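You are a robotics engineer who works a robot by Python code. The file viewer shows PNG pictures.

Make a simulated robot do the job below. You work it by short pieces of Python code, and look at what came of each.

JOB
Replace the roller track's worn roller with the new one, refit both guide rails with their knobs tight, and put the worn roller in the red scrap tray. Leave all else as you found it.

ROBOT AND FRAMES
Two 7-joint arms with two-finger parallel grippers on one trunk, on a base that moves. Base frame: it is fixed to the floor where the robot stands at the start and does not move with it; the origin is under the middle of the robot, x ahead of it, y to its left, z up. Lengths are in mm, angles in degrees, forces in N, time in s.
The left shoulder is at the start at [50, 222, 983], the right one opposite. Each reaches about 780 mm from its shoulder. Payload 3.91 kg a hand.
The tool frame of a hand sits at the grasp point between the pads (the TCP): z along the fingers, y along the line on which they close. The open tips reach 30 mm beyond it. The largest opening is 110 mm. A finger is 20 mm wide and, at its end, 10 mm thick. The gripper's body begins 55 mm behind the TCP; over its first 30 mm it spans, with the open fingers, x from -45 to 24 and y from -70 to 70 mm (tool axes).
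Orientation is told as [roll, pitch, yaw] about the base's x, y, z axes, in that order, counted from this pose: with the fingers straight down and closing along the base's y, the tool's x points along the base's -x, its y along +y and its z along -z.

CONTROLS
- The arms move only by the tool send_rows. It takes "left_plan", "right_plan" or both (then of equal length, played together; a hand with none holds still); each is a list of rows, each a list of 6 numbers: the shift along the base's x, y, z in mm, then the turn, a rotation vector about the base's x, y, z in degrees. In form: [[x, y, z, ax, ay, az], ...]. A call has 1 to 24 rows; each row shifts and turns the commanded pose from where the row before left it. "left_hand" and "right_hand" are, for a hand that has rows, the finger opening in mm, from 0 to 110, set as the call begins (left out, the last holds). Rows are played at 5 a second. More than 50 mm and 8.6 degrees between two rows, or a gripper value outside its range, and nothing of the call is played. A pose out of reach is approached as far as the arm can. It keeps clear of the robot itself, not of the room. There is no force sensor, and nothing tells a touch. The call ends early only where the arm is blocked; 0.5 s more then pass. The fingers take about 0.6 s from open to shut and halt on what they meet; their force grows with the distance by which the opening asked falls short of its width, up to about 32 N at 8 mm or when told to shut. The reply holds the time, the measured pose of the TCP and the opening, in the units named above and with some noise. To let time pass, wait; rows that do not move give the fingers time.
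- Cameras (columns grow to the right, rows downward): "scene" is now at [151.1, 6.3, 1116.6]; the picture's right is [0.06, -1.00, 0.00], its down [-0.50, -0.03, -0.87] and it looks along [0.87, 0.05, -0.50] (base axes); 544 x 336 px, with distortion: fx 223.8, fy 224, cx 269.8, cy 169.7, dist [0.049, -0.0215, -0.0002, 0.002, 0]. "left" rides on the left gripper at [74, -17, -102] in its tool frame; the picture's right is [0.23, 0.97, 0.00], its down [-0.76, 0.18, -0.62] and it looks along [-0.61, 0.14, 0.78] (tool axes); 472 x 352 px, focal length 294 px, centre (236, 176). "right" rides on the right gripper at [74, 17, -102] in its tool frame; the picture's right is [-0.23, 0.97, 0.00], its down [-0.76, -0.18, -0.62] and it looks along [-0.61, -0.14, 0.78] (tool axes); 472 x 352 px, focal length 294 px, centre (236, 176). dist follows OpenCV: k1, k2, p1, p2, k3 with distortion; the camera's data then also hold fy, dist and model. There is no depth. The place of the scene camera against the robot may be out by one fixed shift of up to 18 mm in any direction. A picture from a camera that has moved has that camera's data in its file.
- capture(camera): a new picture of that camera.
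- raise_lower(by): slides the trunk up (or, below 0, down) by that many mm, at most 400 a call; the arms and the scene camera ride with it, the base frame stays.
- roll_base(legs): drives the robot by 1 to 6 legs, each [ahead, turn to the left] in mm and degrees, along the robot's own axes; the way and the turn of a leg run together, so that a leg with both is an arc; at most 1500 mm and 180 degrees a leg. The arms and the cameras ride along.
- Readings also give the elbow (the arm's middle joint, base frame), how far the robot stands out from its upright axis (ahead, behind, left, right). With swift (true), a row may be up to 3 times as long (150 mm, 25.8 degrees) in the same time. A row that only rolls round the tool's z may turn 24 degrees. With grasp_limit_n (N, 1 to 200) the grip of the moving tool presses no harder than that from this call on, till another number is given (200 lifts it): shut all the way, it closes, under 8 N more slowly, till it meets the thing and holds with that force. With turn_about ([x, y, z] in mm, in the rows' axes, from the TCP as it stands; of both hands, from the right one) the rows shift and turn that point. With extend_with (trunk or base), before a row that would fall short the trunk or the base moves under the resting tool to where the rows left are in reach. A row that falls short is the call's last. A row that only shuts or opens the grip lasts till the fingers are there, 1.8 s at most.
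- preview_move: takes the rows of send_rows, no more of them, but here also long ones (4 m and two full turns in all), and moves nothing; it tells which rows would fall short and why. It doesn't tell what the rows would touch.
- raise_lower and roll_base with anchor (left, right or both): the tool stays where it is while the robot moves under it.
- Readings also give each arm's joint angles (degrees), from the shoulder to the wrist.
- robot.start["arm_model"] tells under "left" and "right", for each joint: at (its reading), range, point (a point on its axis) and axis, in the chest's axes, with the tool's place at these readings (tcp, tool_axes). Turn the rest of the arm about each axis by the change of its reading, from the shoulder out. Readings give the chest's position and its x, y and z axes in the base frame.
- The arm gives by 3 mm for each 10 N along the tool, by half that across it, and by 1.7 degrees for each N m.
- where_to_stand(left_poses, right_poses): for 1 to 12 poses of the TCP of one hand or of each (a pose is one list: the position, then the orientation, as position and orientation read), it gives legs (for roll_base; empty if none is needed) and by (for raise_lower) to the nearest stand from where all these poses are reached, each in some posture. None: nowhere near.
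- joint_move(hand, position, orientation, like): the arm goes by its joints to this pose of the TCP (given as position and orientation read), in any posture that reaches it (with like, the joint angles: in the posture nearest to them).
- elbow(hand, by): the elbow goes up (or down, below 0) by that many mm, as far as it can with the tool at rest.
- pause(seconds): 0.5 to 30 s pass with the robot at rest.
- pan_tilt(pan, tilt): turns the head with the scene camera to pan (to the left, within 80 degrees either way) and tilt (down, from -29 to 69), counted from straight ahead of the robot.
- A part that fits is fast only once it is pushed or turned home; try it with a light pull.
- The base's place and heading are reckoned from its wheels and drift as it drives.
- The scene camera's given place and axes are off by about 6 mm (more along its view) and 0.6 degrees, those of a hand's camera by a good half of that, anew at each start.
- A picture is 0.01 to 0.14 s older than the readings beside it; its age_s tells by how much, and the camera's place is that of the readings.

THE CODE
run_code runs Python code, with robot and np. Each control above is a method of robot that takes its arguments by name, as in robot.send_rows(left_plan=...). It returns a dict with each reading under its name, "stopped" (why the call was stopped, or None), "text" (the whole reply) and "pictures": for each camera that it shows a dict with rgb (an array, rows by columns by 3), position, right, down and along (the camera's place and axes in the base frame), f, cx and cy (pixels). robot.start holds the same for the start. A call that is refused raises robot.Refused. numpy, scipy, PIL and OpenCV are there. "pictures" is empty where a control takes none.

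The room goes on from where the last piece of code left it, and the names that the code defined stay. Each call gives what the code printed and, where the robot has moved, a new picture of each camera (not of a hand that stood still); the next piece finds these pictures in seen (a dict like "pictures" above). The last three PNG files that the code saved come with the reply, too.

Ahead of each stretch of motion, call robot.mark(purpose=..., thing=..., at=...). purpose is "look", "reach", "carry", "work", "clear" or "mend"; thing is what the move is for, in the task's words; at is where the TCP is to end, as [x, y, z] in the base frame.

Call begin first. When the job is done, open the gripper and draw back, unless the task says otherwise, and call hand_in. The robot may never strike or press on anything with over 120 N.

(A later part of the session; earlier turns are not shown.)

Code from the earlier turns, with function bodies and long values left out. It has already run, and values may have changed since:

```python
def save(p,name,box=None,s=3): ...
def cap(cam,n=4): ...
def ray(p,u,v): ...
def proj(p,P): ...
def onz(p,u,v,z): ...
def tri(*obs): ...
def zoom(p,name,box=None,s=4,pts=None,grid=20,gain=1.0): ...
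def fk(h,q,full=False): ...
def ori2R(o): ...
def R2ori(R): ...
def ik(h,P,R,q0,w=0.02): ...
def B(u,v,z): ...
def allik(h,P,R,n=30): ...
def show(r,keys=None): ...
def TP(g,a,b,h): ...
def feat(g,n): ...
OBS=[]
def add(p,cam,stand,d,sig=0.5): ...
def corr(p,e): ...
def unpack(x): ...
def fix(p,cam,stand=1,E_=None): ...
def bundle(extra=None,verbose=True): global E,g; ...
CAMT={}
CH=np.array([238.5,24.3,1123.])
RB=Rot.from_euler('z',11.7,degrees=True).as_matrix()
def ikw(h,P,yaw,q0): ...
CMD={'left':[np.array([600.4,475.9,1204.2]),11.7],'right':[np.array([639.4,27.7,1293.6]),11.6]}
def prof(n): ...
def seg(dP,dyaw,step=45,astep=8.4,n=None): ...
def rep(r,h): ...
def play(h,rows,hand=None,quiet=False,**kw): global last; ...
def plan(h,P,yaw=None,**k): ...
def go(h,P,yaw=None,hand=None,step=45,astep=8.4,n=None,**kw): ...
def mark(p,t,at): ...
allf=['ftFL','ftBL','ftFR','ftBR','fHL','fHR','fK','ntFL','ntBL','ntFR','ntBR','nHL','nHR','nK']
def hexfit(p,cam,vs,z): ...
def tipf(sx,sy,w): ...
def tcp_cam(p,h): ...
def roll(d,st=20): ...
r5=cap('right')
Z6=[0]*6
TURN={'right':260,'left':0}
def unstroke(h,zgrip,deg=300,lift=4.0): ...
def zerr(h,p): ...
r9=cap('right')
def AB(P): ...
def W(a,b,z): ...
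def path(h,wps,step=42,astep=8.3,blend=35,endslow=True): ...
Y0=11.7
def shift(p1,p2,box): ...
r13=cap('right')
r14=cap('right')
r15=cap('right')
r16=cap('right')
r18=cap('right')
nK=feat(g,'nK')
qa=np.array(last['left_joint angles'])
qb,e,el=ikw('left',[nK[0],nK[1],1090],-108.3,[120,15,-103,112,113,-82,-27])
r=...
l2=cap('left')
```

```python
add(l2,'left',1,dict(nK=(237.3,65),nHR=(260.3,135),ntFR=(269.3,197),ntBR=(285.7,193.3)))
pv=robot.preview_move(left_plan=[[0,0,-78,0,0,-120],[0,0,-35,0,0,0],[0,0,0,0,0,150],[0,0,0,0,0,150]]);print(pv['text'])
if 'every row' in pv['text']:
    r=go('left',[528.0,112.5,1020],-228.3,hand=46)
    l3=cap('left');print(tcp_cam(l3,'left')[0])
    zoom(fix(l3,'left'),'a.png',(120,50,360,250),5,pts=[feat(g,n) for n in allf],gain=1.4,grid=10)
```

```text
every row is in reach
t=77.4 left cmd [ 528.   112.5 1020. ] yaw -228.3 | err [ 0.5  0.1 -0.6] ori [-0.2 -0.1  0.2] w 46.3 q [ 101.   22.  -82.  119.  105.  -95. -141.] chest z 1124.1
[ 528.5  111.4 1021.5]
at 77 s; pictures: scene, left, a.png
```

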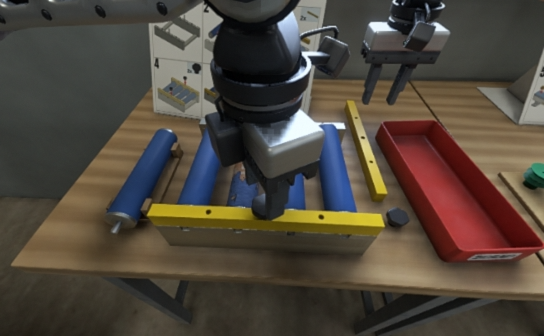

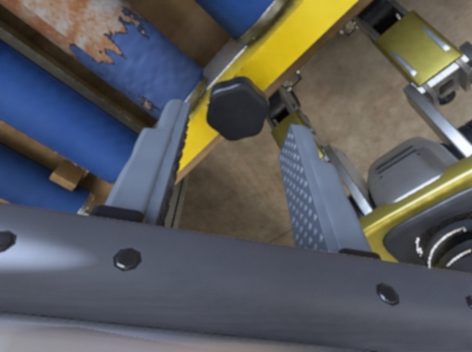

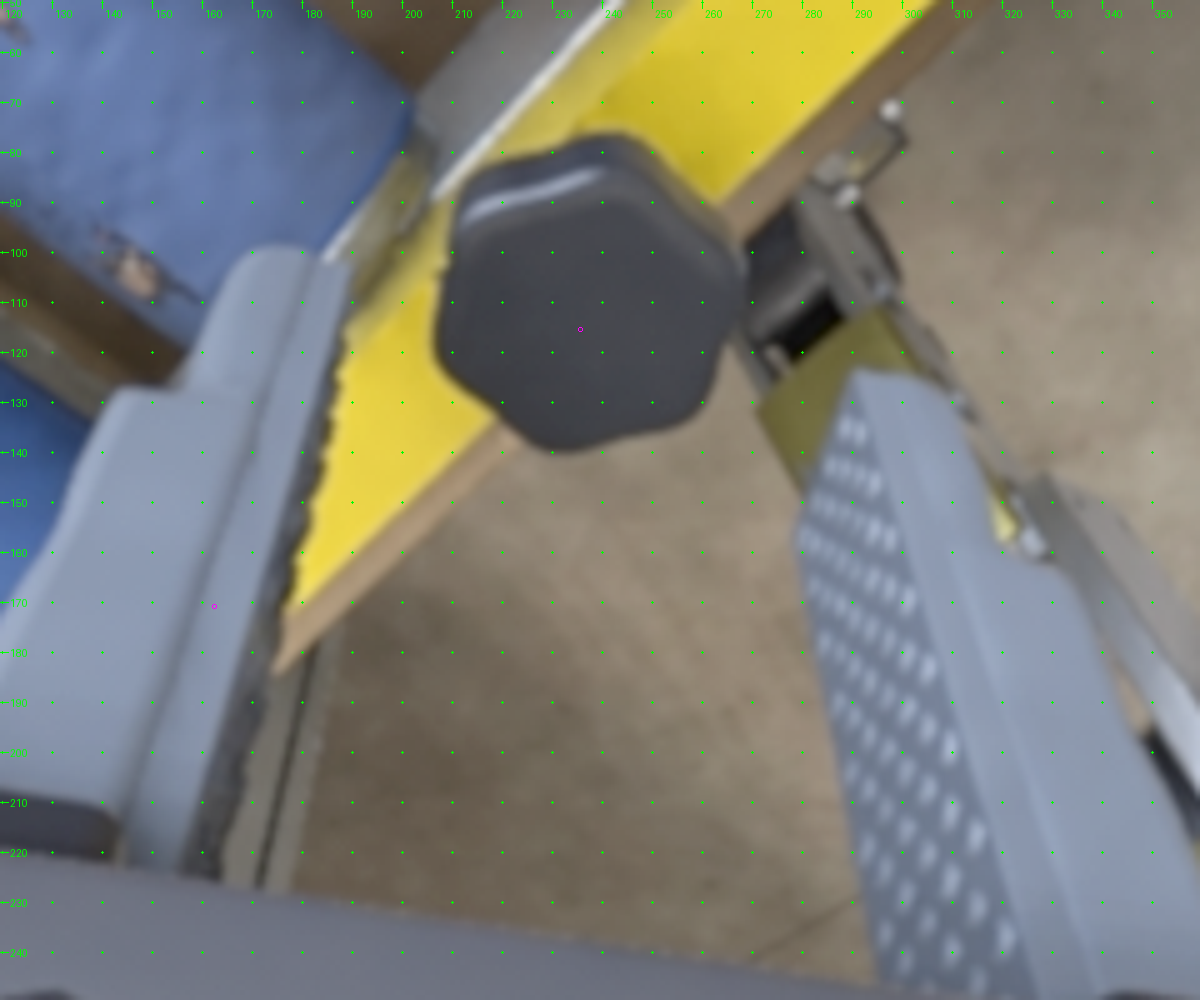

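```python
add(l3,'left',1,dict(nK=(236.5,112)),1.2)
for uv,a in [((190.5,103),(1,-1,46.3)),((290,123.5),(1,1,46.3)),((278,157),(-1,1,46.3))]:
    OBS.append((CAMT['left'],'left',1,tipf(*a),np.array(uv),1.2))
add(r13,'right',1,dict(fHC=(234.7,110.7),fHR=(260.2,208.6)),1.2)
add(r14,'right',1,dict(fHC=(233.8,156.8)),1.5)
add(r9,'right',1,dict(fHC=(234.7,88.8),fHR=(111.3,74.5),fHL=(351.3,103.3)),1.2)
add(r5,'right',1,dict(fHR=(393,91.5),fHL=(99,153)),1.5)
bundle();nK=feat(g,'nK');print(nK,feat(g,'fK'))
```

```text
{'x': (648.05, 0.17), 'y': (137.43, 0.16), 'z': (851.01, 0.95), 'yaw': (11.67, 0.07), 'L': (159.5, 0.26), 'w': (9.56, 0.18), 'D': (122.2, 0.17), 'h1': (68.84, 0.81), 'h2': (96.22, 0.69), 'a': (78.07, 0.25), 'h3': (121.14, 0.8), 'ks': (0.34, 0.08)}
{'ax0': array([473.8, 345.6, 884. ]), 'ax1': array([727.7, 398.7, 883.6]), 'shBL': array([819.2, 514.1, 854.3]), 'sh4': array([891.7, 372.8, 974. ]), 'sh5': array([892.8, 237.8, 975.8])}
{'scene': [-1.32, -3.58, 10.21, -0.11, 0.27, -0.08], 'left': [-0.27, -0.29, 7.49, 0.28, -0.19, 0.21], 'right': [1.35, -2.31, 5.47, -0.19, -0.07, -0.02], 'shift': [-1.11, 6.98, 0.27], 'odo': [1.19, -0.03, -0.07]}
rms 0.671889498141589
[528.4 112.7 972.2] [767.7 162.1 972.2]
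at 77 s; pictures: none, as the robot has not moved
```

```python
NK=np.array([528.0,112.9,986.])
r=go('left',NK,step=15)
mark('work','near guide rail knob',NK)
r=play('left',[Z6],hand=0);l4=cap('left')
rows=[[0,0,0,0,0,x] for x in [3,6,9,14,20]]+[[0,0,0,0,0,23]]*10+[[0,0,0,0,0,12],[0,0,0,0,0,6]]
r=play('left',rows);TURN['left']=300
l5=cap('left');s20=cap('scene');print(tcp_cam(l4,'left')[0],tcp_cam(l5,'left')[0])
zoom(l4,'a.png',(150,60,330,230),5,grid=10,gain=1.6)
zoom(l5,'b.png',(150,60,330,230),5,grid=10,gain=1.6)
```

```text
t=78.5 left cmd [528.  112.9 986. ] yaw -228.3 | err [ 0.6  0.1 -0.4] ori [-0.2 -0.1  0.3] w 46.3 q [  97.   22.  -86.  121.   99.  -93. -140.] chest z 1124.1
t=79.5 left cmd [528.  112.9 986. ] yaw -228.3 | err [ 0.9  0.6 -0.6] ori [-0.2  0.1 -0.1] w 33.1 q [  97.   22.  -86.  121.   99.  -93. -141.] chest z 1124.0
t=83.3 left cmd [528.  112.9 986. ] yaw 71.7 | err [1.1 0.7 0.2] ori [-0.2  0.   0. ] w 33.1 q [ 122.   19. -109.  121.  114.  -69.  152.] chest z 1122.2
[528.8 113.2 988.3] [528.6 112.5 987.1]
at 83 s; pictures: scene, left, a.png, b.png
```

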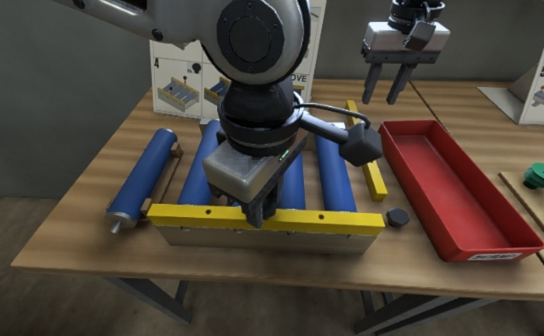

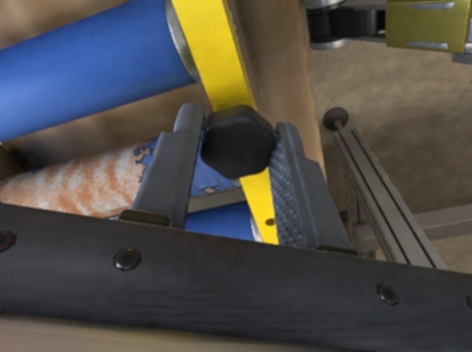

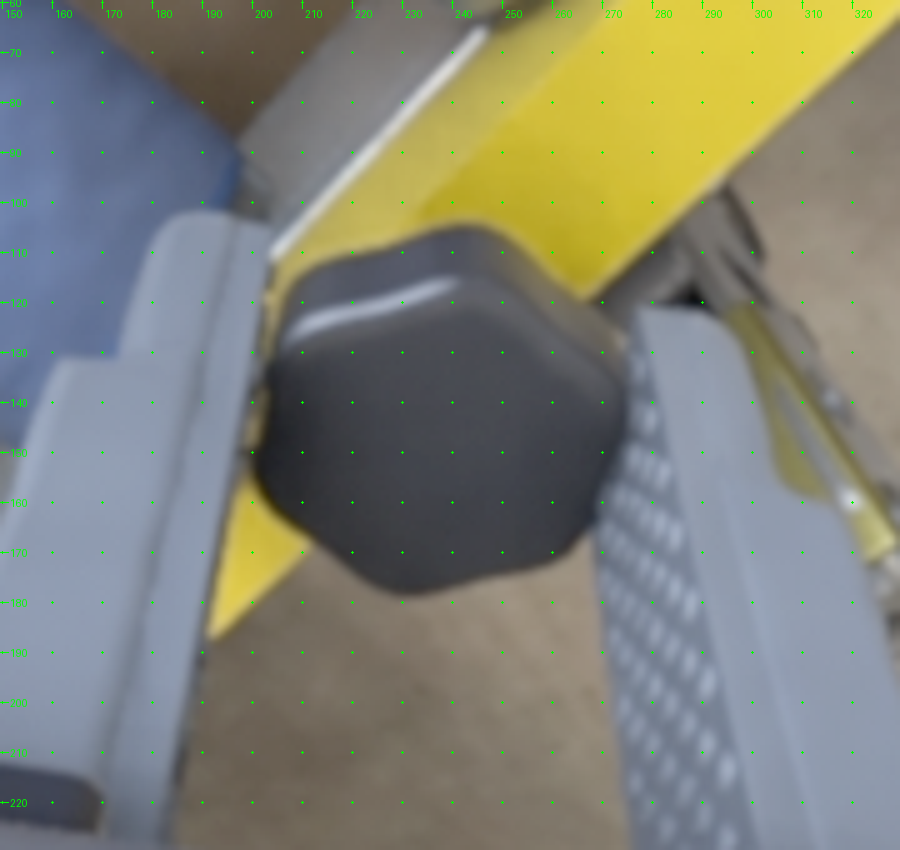

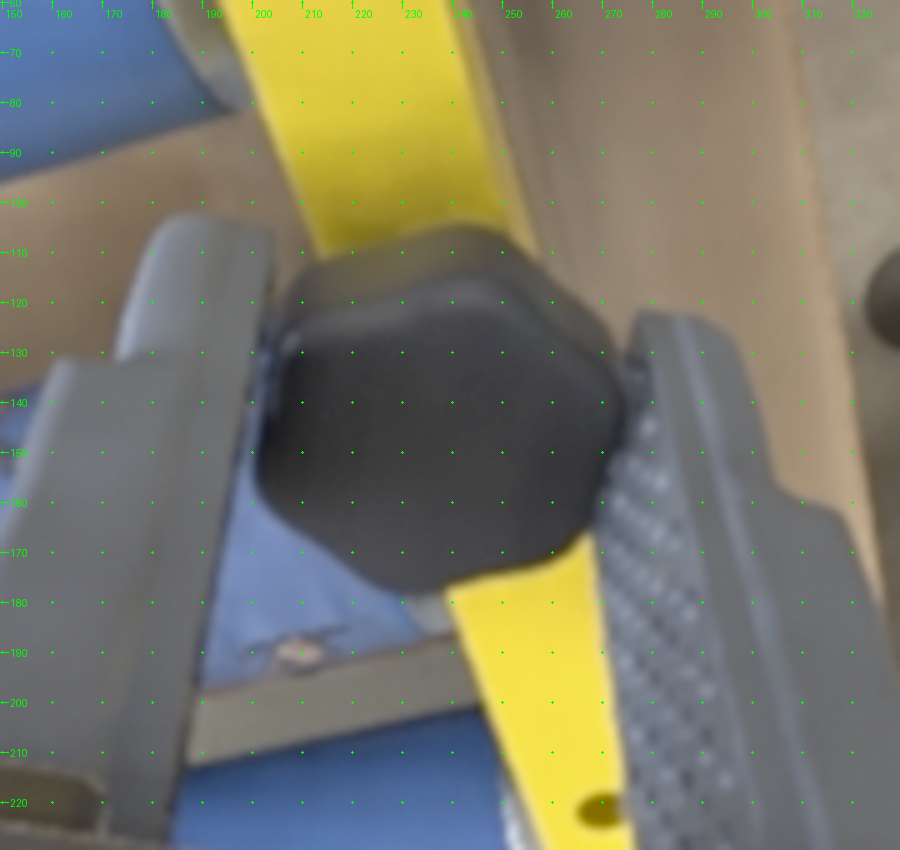

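```python
play('left',[Z6,[0,0,0.8,0,0,0]]+roll(-300,23.5),hand=46)
r=play('left',[Z6]+roll(300,23.5),hand=0);TURN['left']+=300
for i in range(2):
    if last['stopped']: break
    p=unstroke('left',986+TURN['left']/360*0.8,lift=4.5);e=zerr('left',p);print('zerr',e)
    if e>-1.3: break
l6=p;s21=cap('scene')
zoom(l6,'a.png',(150,60,330,230),5,grid=10,gain=1.6)
```

```text
t=87.5 left cmd [528.  112.9 986.8] yaw -228.3 | err [ 0.6 -0.2 -0.2] ori [ 0.   0.  -0.4] w 46.0 q [  97.   22.  -86.  121.   99.  -93. -141.] chest z 1125.2
t=91.6 left cmd [528.  112.9 986.8] yaw 71.7 | err [2.1 0.2 1.7] ori [-0.1 -0.3  0.2] w 33.3 q [ 122.   19. -108.  121.  114.  -70.  153.] chest z 1121.3
t=95.8 left cmd [528.  112.9 987.3] yaw -228.3 | err [ 1.7 -0.3  1.5] ori [0.  0.1 0. ] w 45.8 q [  97.   22.  -85.  121.  100.  -93. -141.] chest z 1121.7
t=99.8 left cmd [528.  112.9 991.8] yaw 71.7 | err [ 1.9 -0.2 -2.1] ori [0.  0.1 0. ] w 33.1 q [ 122.   19. -108.  121.  114.  -70.  152.] chest z 1122.2
turned 900 tcp by cam [529.3 112.8 990.2]
zerr -1.8893121811499896
t=104.1 left cmd [528.  112.9 988. ] yaw -228.3 | err [ 1.6 -0.1  1.4] ori [ 0.   0.  -0.3] w 46.1 q [  98.   22.  -85.  121.  100.  -93. -141.] chest z 1120.1
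t=108.3 left cmd [528.  112.9 992.5] yaw 71.7 | err [0.5 0.6 1.4] ori [0.1 0.  0.1] w 33.3 q [ 122.   20. -107.  121.  114.  -71.  152.] chest z 1121.6
turned 1200 tcp by cam [528.3 112.8 993.6]
zerr 1.2743690668961563
at 108 s; pictures: scene, left, a.png
```

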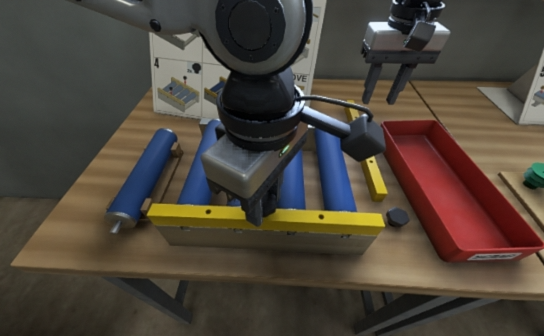

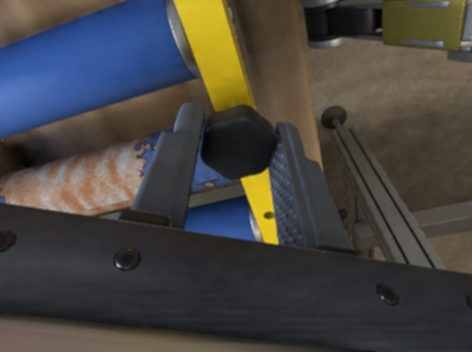

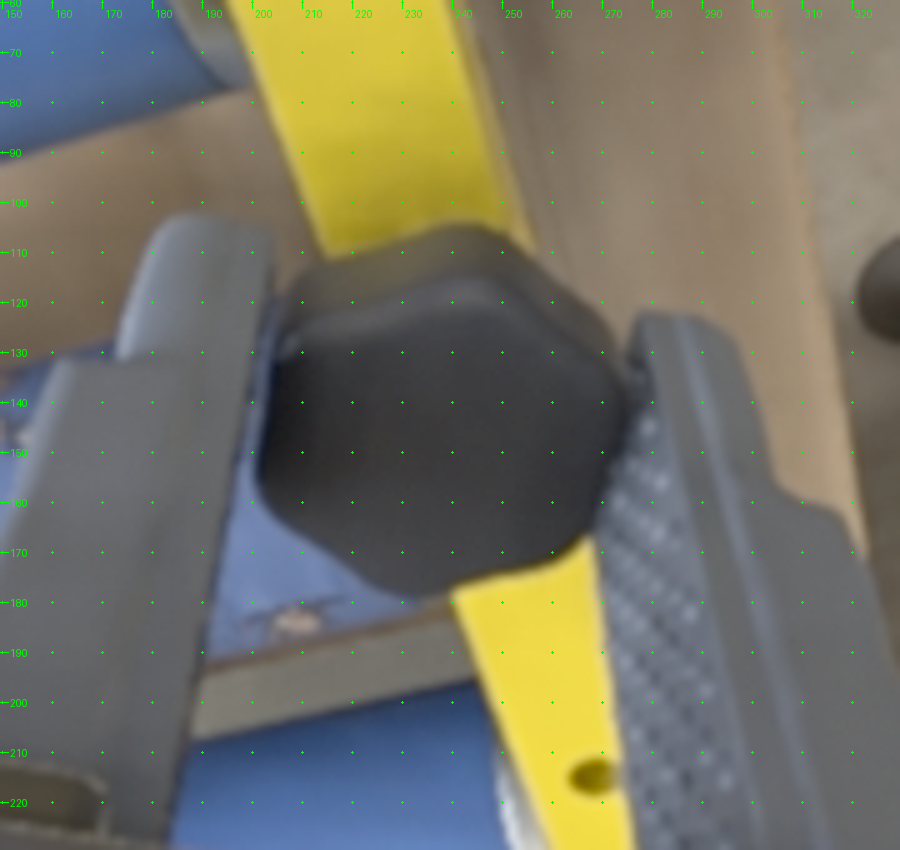

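```python
KL=W(-115,320,886)
mark('carry','near guide rail knob',KL)
r=go('left',[NK[0],NK[1],1025],step=12)
l7=cap('left')
rows=path('left',[(np.r_[NK[:2],1032],71.7),(W(-115,320,1010),71.7),(W(-115,320,902),71.7)],blend=50)
pv=robot.preview_move(left_plan=[[float(x) for x in w] for w in rows[:24]]);print(pv['text'],len(rows))
if abs(zerr('left',l7))<2.5 and 'every row' in pv['text']:
    r=play('left',rows)
l8=cap('left');s22=cap('scene')
zoom(l7,'a.png',(150,40,330,210),5,grid=10,gain=1.4)
zoom(s22,'b.png',(0,100,280,290),5,grid=10,gain=1.3)
```

```text
t=109.5 left cmd [ 528.   112.9 1025. ] yaw 71.7 | err [ 1.3  0.7 -0.5] ori [0. 0. 0.] w 33.3 q [ 125.   21. -104.  119.  119.  -75.  150.] chest z 1121.3
every row is in reach 13
t=112.6 left cmd [470.7 427.6 902. ] yaw 71.7 | err [0.6 1.3 0.1] ori [ 0.  -0.1 -0.1] w 33.3 q [ 115.   88. -122.  128.   86.  -84.  100.] chest z 1121.5
at 113 s; pictures: scene, left, a.png, b.png
```

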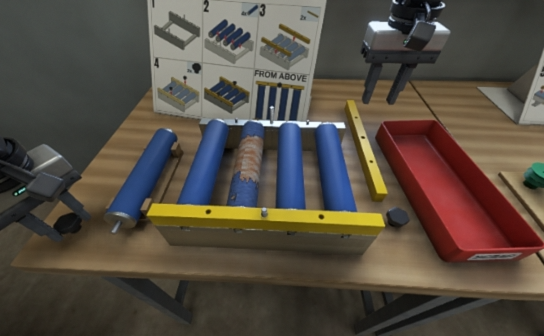

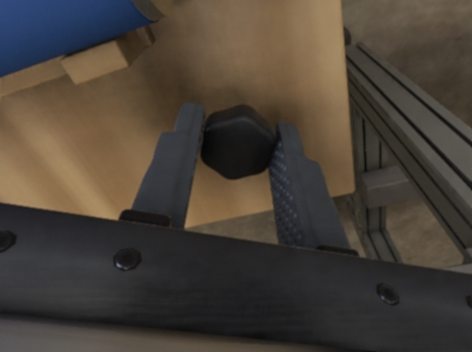

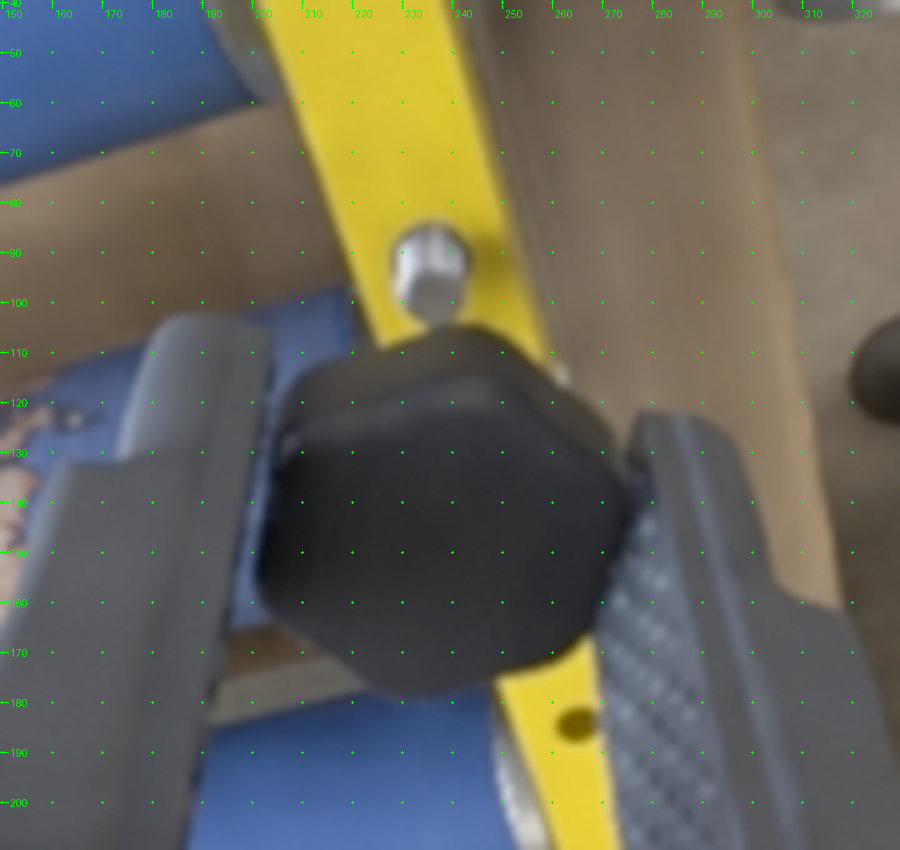

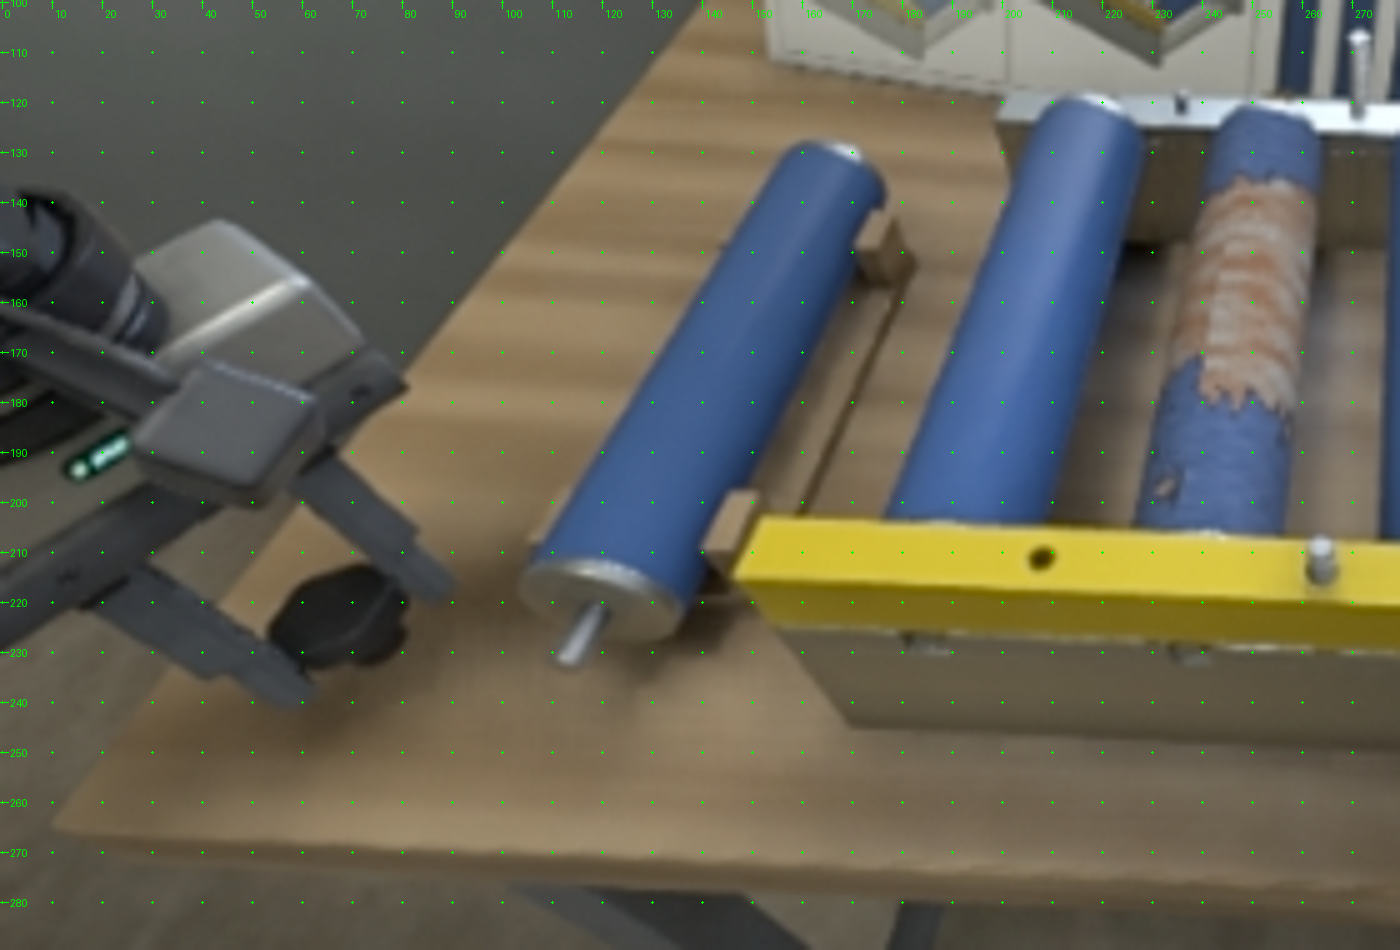

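```python
r=go('left',KL,step=6)
l9=cap('left');print(tcp_cam(l9,'left')[0],zerr('left',l9),shift(l8,l9,(200,105,275,180)))
```

```text
t=113.7 left cmd [470.7 427.6 886. ] yaw 71.7 | err [1.  0.2 1.3] ori [ 0.1 -0.2 -0.1] w 33.3 q [ 113.   87. -123.  128.   84.  -81.  101.] chest z 1121.5
[471.1 426.9 888. ] 1.6611438236822096 ([-0.15000000596046448, 0.2800000011920929], 0.949)
at 114 s; pictures: scene, left
```

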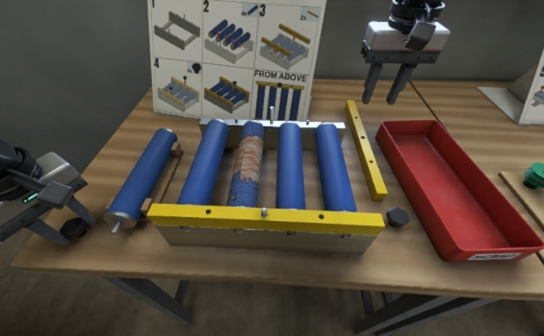

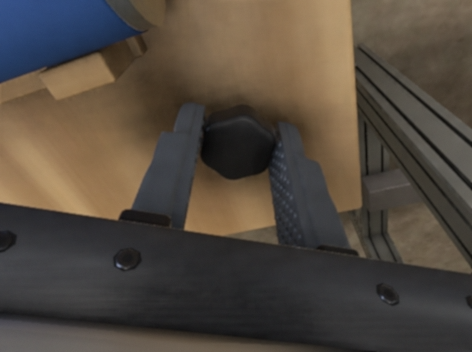

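```python
KLz=887.2
mark('clear','near guide rail knob',W(-115,320,960))
play('left',[Z6],hand=46,quiet=True)
mark('reach','near guide rail',np.r_[NK[:2],956])
r=play('left',path('left',[(W(-115,320,960),71.7),(W(-115,250,1025),35),(np.r_[NK[:2],1020],-78.3),(np.r_[NK[:2],1000],-78.3)],blend=30))
l10=cap('left');s23=cap('scene');print(tcp_cam(l10,'left')[0])
zoom(fix(l10,'left'),'a.png',(130,40,340,250),5,pts=[feat(g,n) for n in allf+['nHC']],gain=1.2,grid=10)
```

```text
t=119.3 left cmd [ 528.   112.9 1000. ] yaw -78.3 | err [ 0.4  1.3 -0.7] ori [-0.2  0.1  0.1] w 45.8 q [109.  22. -94. 120. 108. -84.   6.] chest z 1120.6
[527.9 112.  999.7]
at 119 s; pictures: scene, left, a.png
```

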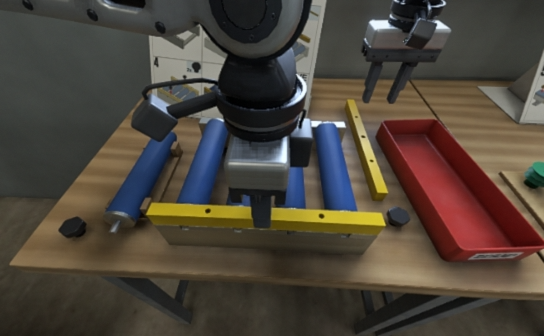

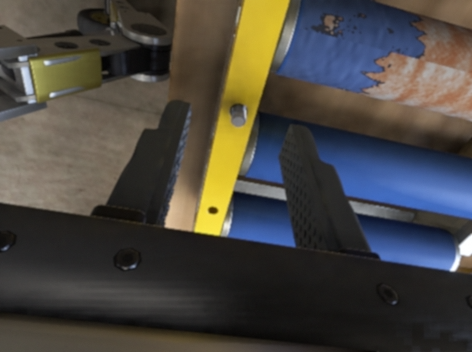

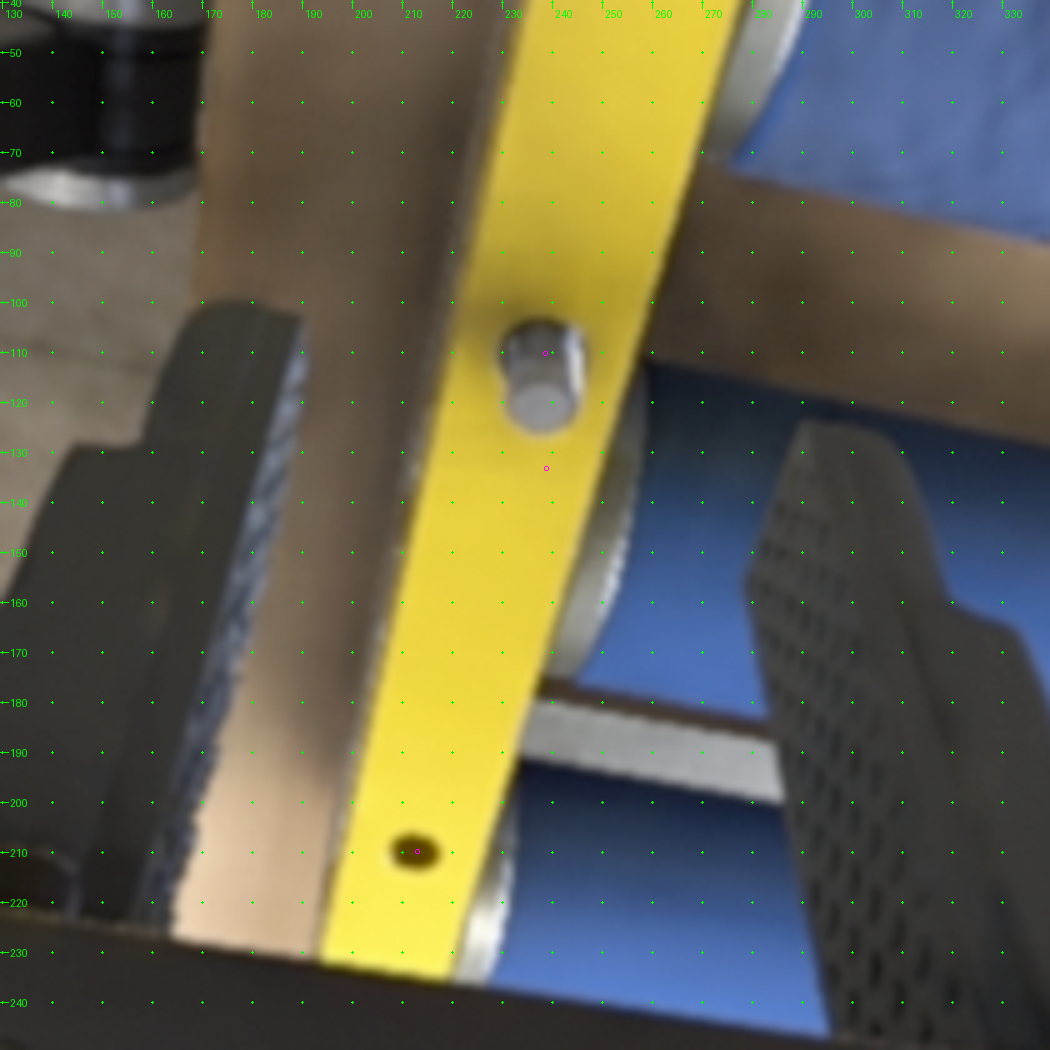

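```python
NR=np.array([528.0,112.9,956.])
r=go('left',NR,step=15);l11=cap('left')
r=play('left',[Z6],hand=0)
l12=cap('left');print(tcp_cam(l11,'left')[0],tcp_cam(l12,'left')[0])
print(shift(l11,l12,(320,10,450,100)),shift(l11,l12,(222,140,252,182)))
zoom(l11,'a.png',(170,90,300,220),7,grid=10,gain=1.3)
zoom(l12,'b.png',(170,90,300,220),7,grid=10,gain=1.3)
```

```text
t=120.5 left cmd [528.  112.9 956. ] yaw -78.3 | err [1.1 1.8 0.3] ori [-0.2  0.1  0.1] w 45.8 q [105.  22. -98. 122. 100. -81.   8.] chest z 1120.6
t=121.3 left cmd [528.  112.9 956. ] yaw -78.3 | err [1.  1.9 0.3] ori [-0.2  0.1  0.1] w 18.9 q [105.  22. -98. 122. 100. -81.   8.] chest z 1120.6
[529.1 113.3 957.4] [529.1 113.3 957.4]
([-0.20000000298023224, 0.3700000047683716], 0.984) ([-0.8199999928474426, -0.5199999809265137], 0.875)
at 121 s; pictures: scene, left, a.png, b.png
```

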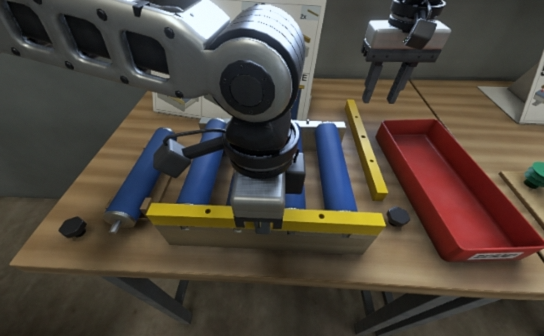

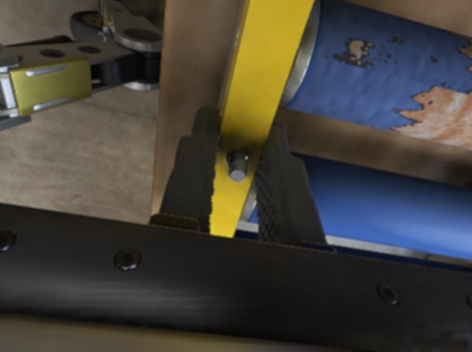

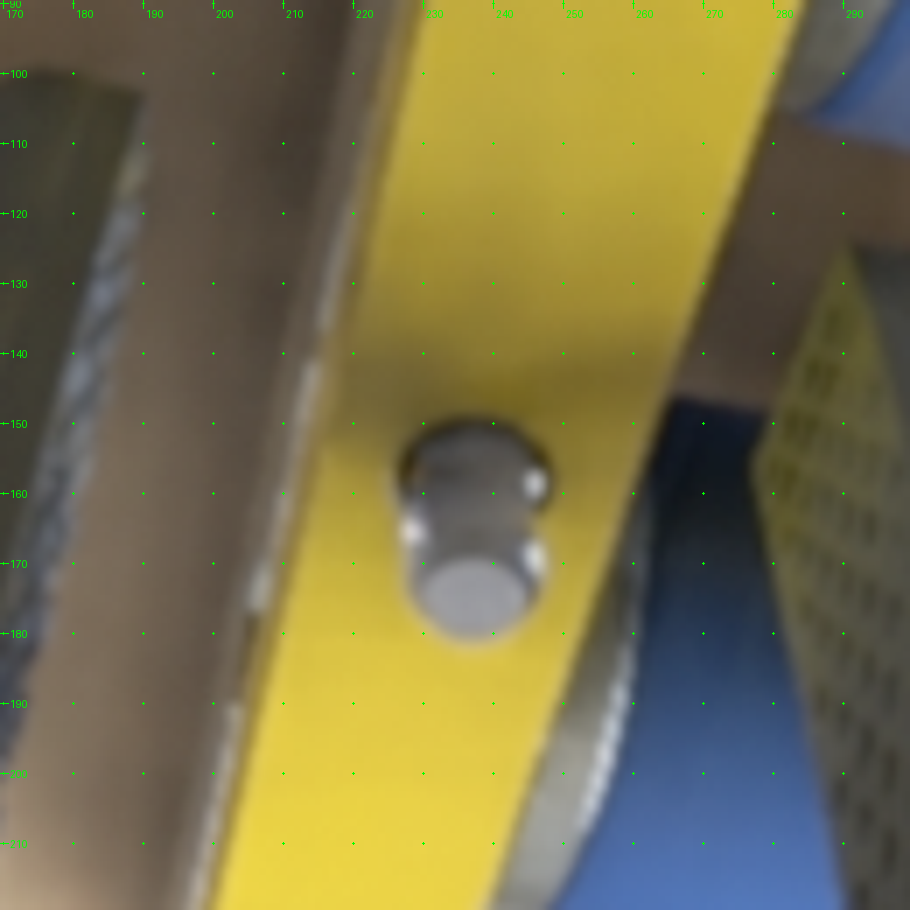

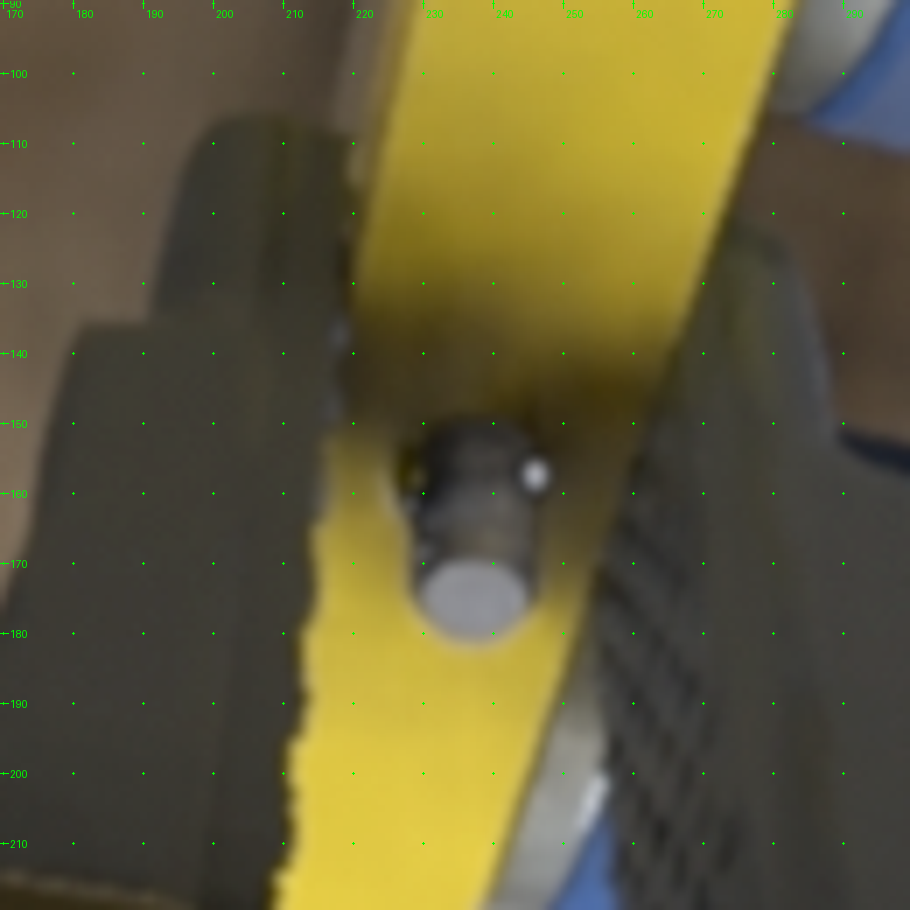

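```python
NR=np.array([528.5,113.0,956.])
RL=W(70,352,884.5)
mark('carry','near guide rail',RL)
r=play('left',[[0.5,0.1,3,0,0,0],[0,0,5,0,0,0],[0,0,8,0,0,0]]+[[0,0,12,0,0,0]]*3+[[0,0,8,0,0,0],[0,0,5,0,0,0]])
l13=cap('left');s24=cap('scene')
zoom(s24,'a.png',(110,130,420,270),5,grid=10,gain=1.3)
rows=path('left',[(W(70,352,1012),Y0),(W(70,352,900),Y0)],blend=30)
pv=robot.preview_move(left_plan=[[float(x) for x in w] for w in rows[:24]]);print(pv['text'],len(rows))
```

```text
t=123.3 left cmd [ 528.5  113.  1021. ] yaw -78.3 | err [-1.1  0.5  0.7] ori [-0.2  0.1  0.1] w 18.9 q [111.  22. -91. 119. 110. -87.   6.] chest z 1121.4
every row is in reach 17
at 123 s; pictures: scene, left, a.png
```

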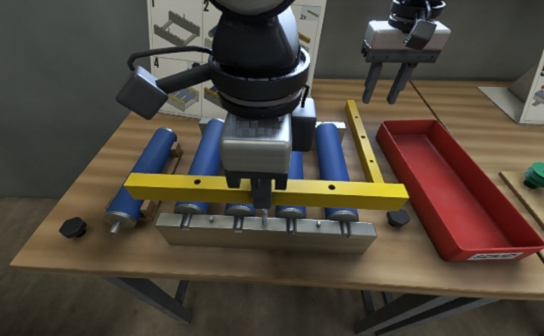

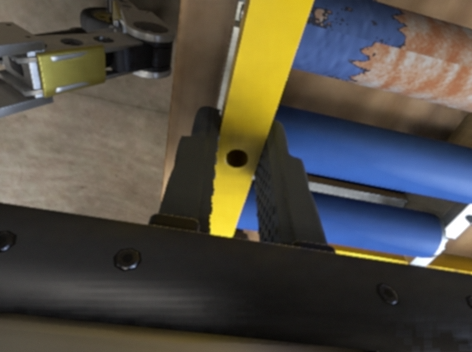

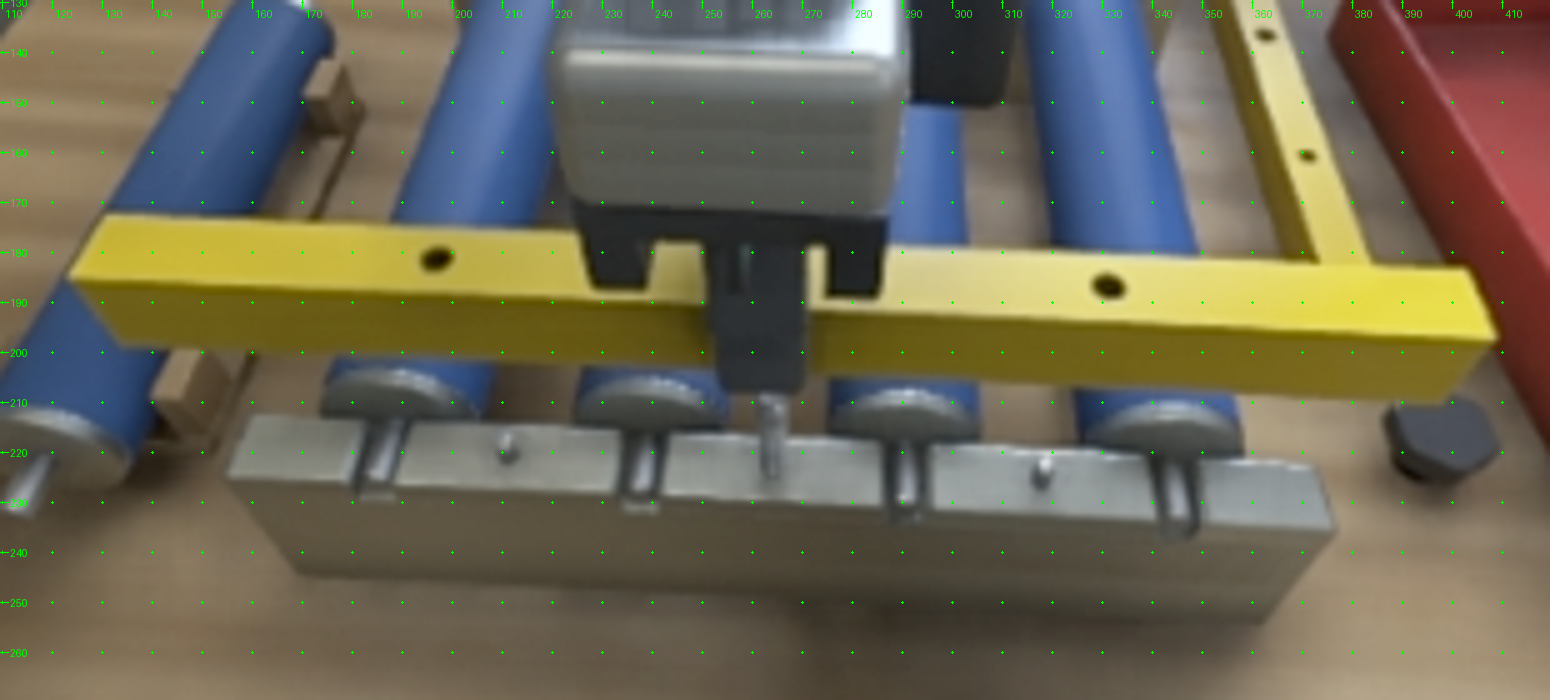

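```python
r=play('left',rows)
l14=cap('left');s25=cap('scene')
zoom(s25,'a.png',(0,70,280,290),5,grid=10,gain=1.3)
```

```text
t=127.1 left cmd [645.4 496.3 900. ] yaw 11.7 | err [-0.   2.1 -0.5] ori [0.  0.1 0.2] w 18.9 q [  98.   58. -108.   80.   96.  -79.   21.] chest z 1124.3
at 127 s; pictures: scene, left, a.png
```

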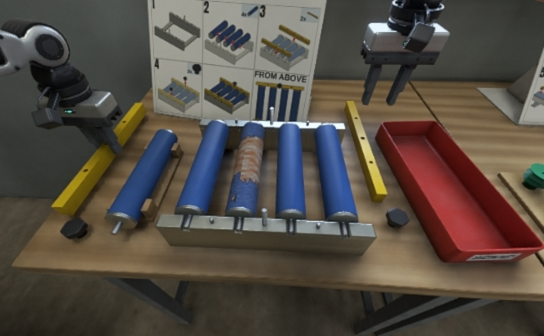

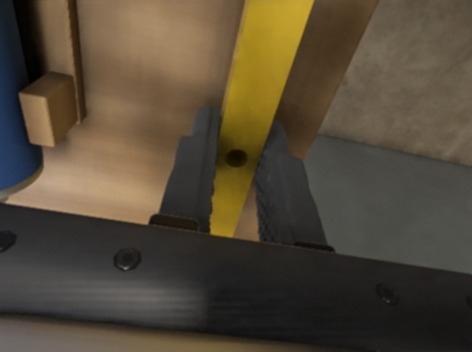

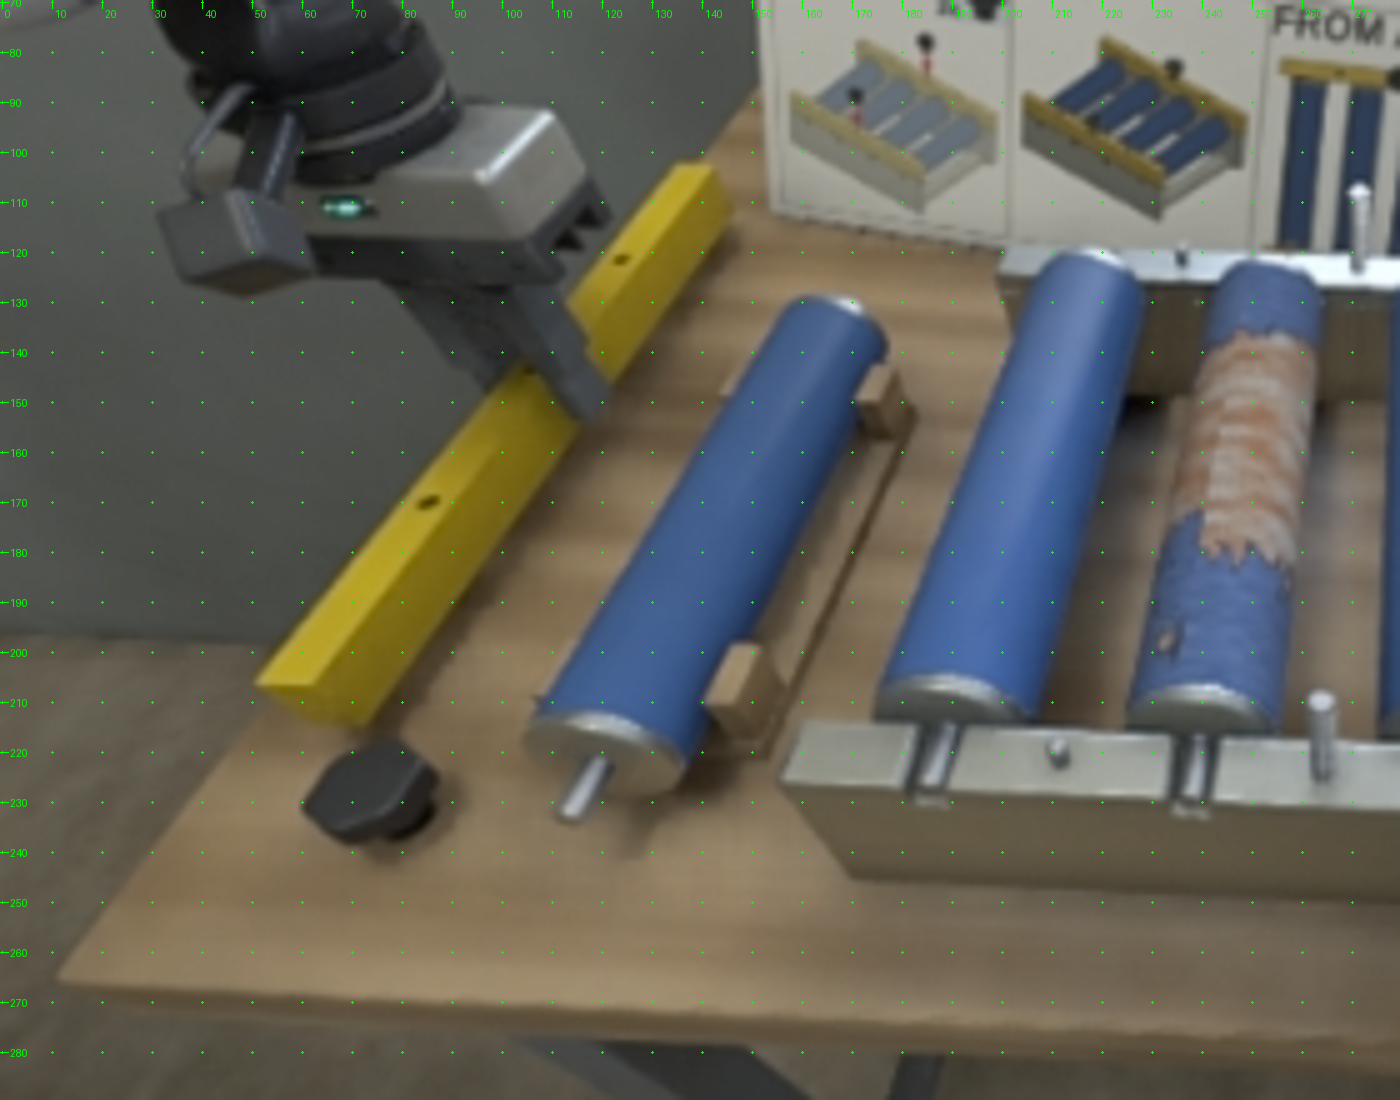

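```python
r=go('left',RL,step=6)
l15=cap('left');print(tcp_cam(l15,'left')[0],zerr('left',l15),shift(l13,l15,(222,140,252,175)))
s26=cap('scene',8)
zoom(s26,'a.png',(150,110,390,250),6.5,grid=10,gain=1.2)
```

```text
t=128.2 left cmd [645.4 496.3 884.5] yaw 11.7 | err [0.9 0.6 3. ] ori [0.  0.1 0.1] w 18.9 q [  96.   57. -108.   79.   96.  -78.   21.] chest z 1124.4
[644.6 496.3 886.7] 2.5867998831781733 ([-1.7599999904632568, 1.0099999904632568], 0.822)
at 128 s; pictures: scene, left, a.png
```

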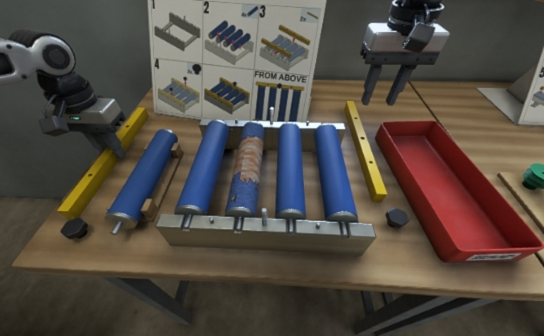

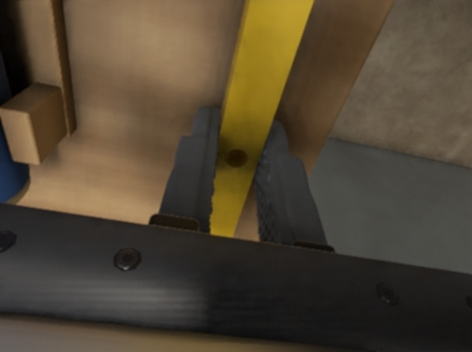

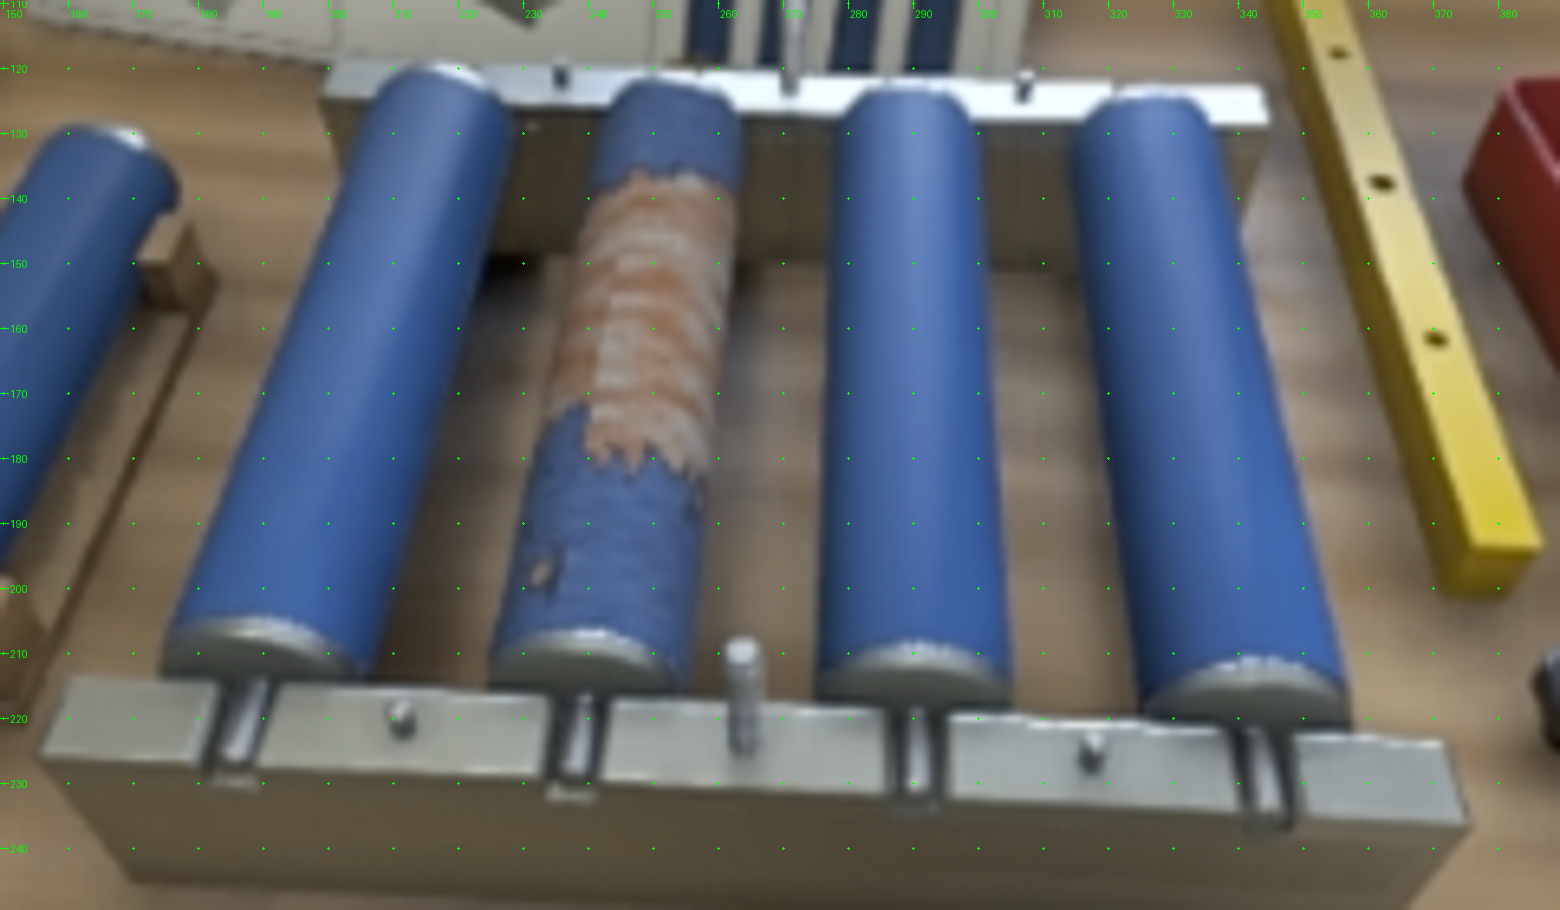

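```python
RLz=886.5
q=fix(s26,'scene');zt=g['z']+69.5
for n,u,v,z in [('slot1',186.5,222,zt),('slot2 L',234,222.7,zt),('slot2 R',242.6,223,zt),('slot3 L',285.6,225,zt),('slot3 R',295,225.5,zt),('slot4',344.6,228,zt),('axle2',238.6,222,zt-5),('roller2 L',225,212,zt-5),('roller2 R',255.8,212,zt-5),('roller2 far L',241.5,133,zt-5),('roller2 far R',263.7,133,zt-5),('stud top',263.8,209.6,961)]:
    print(n,AB(onz(q,u,v,z)))
mark('clear','near guide rail',W(70,352,975))
r=play('left',[Z6]+plan('left',W(70,352,975),step=30),hand=38)
l16=cap('left')
mark('reach','worn roller',W(0,39,928))
r=play('right',path('right',[(W(0,39,1020),Y0),(W(0,39,990),Y0)],blend=30),hand=64)
r20=cap('right')
zoom(fix(r20,'right'),'a.png',None,3.3,pts=[W(a,39+d,915) for a in (-110,-50,0,50,110) for d in (-22,0,22)],gain=1.2)
zoom(fix(l16,'left'),'b.png',None,3.3,gain=1.2)
```

```text
slot1 [-124.9  114.6  920.5]
slot2 L [-122.9   44.6  920.5]
slot2 R [-122.8   31.8  920.5]
slot3 L [-122.8  -31.7  920.5]
slot3 R [-122.9  -45.4  920.5]
slot4 [-122.8 -116.9  920.5]
axle2 [-118.7   38.8  915.5]
roller2 L [-102.6   62.4  915.5]
roller2 R [-100.3   14.5  915.5]
roller2 far L [ 91.3  62.3 915.5]
roller2 far R [ 93.9  14.9 915.5]
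stud top [-123.4   -0.3  961. ]
t=130.3 left cmd [645.4 496.3 975. ] yaw 11.7 | err [0.7 1.1 0.8] ori [0.  0.  0.2] w 38.0 q [ 106.   58. -106.   80.   99.  -89.   21.] chest z 1122.1
t=132.9 right cmd [640.2 175.6 990. ] yaw 11.7 | err [ 0.1  0.7 -0.9] ori [ 0.  -0.1 -0.1] w 64.0 q [ 107.    0. -100.   78.  -72.   84. -104.] chest z 1122.9
at 133 s; pictures: scene, right, left, a.png, b.png
```

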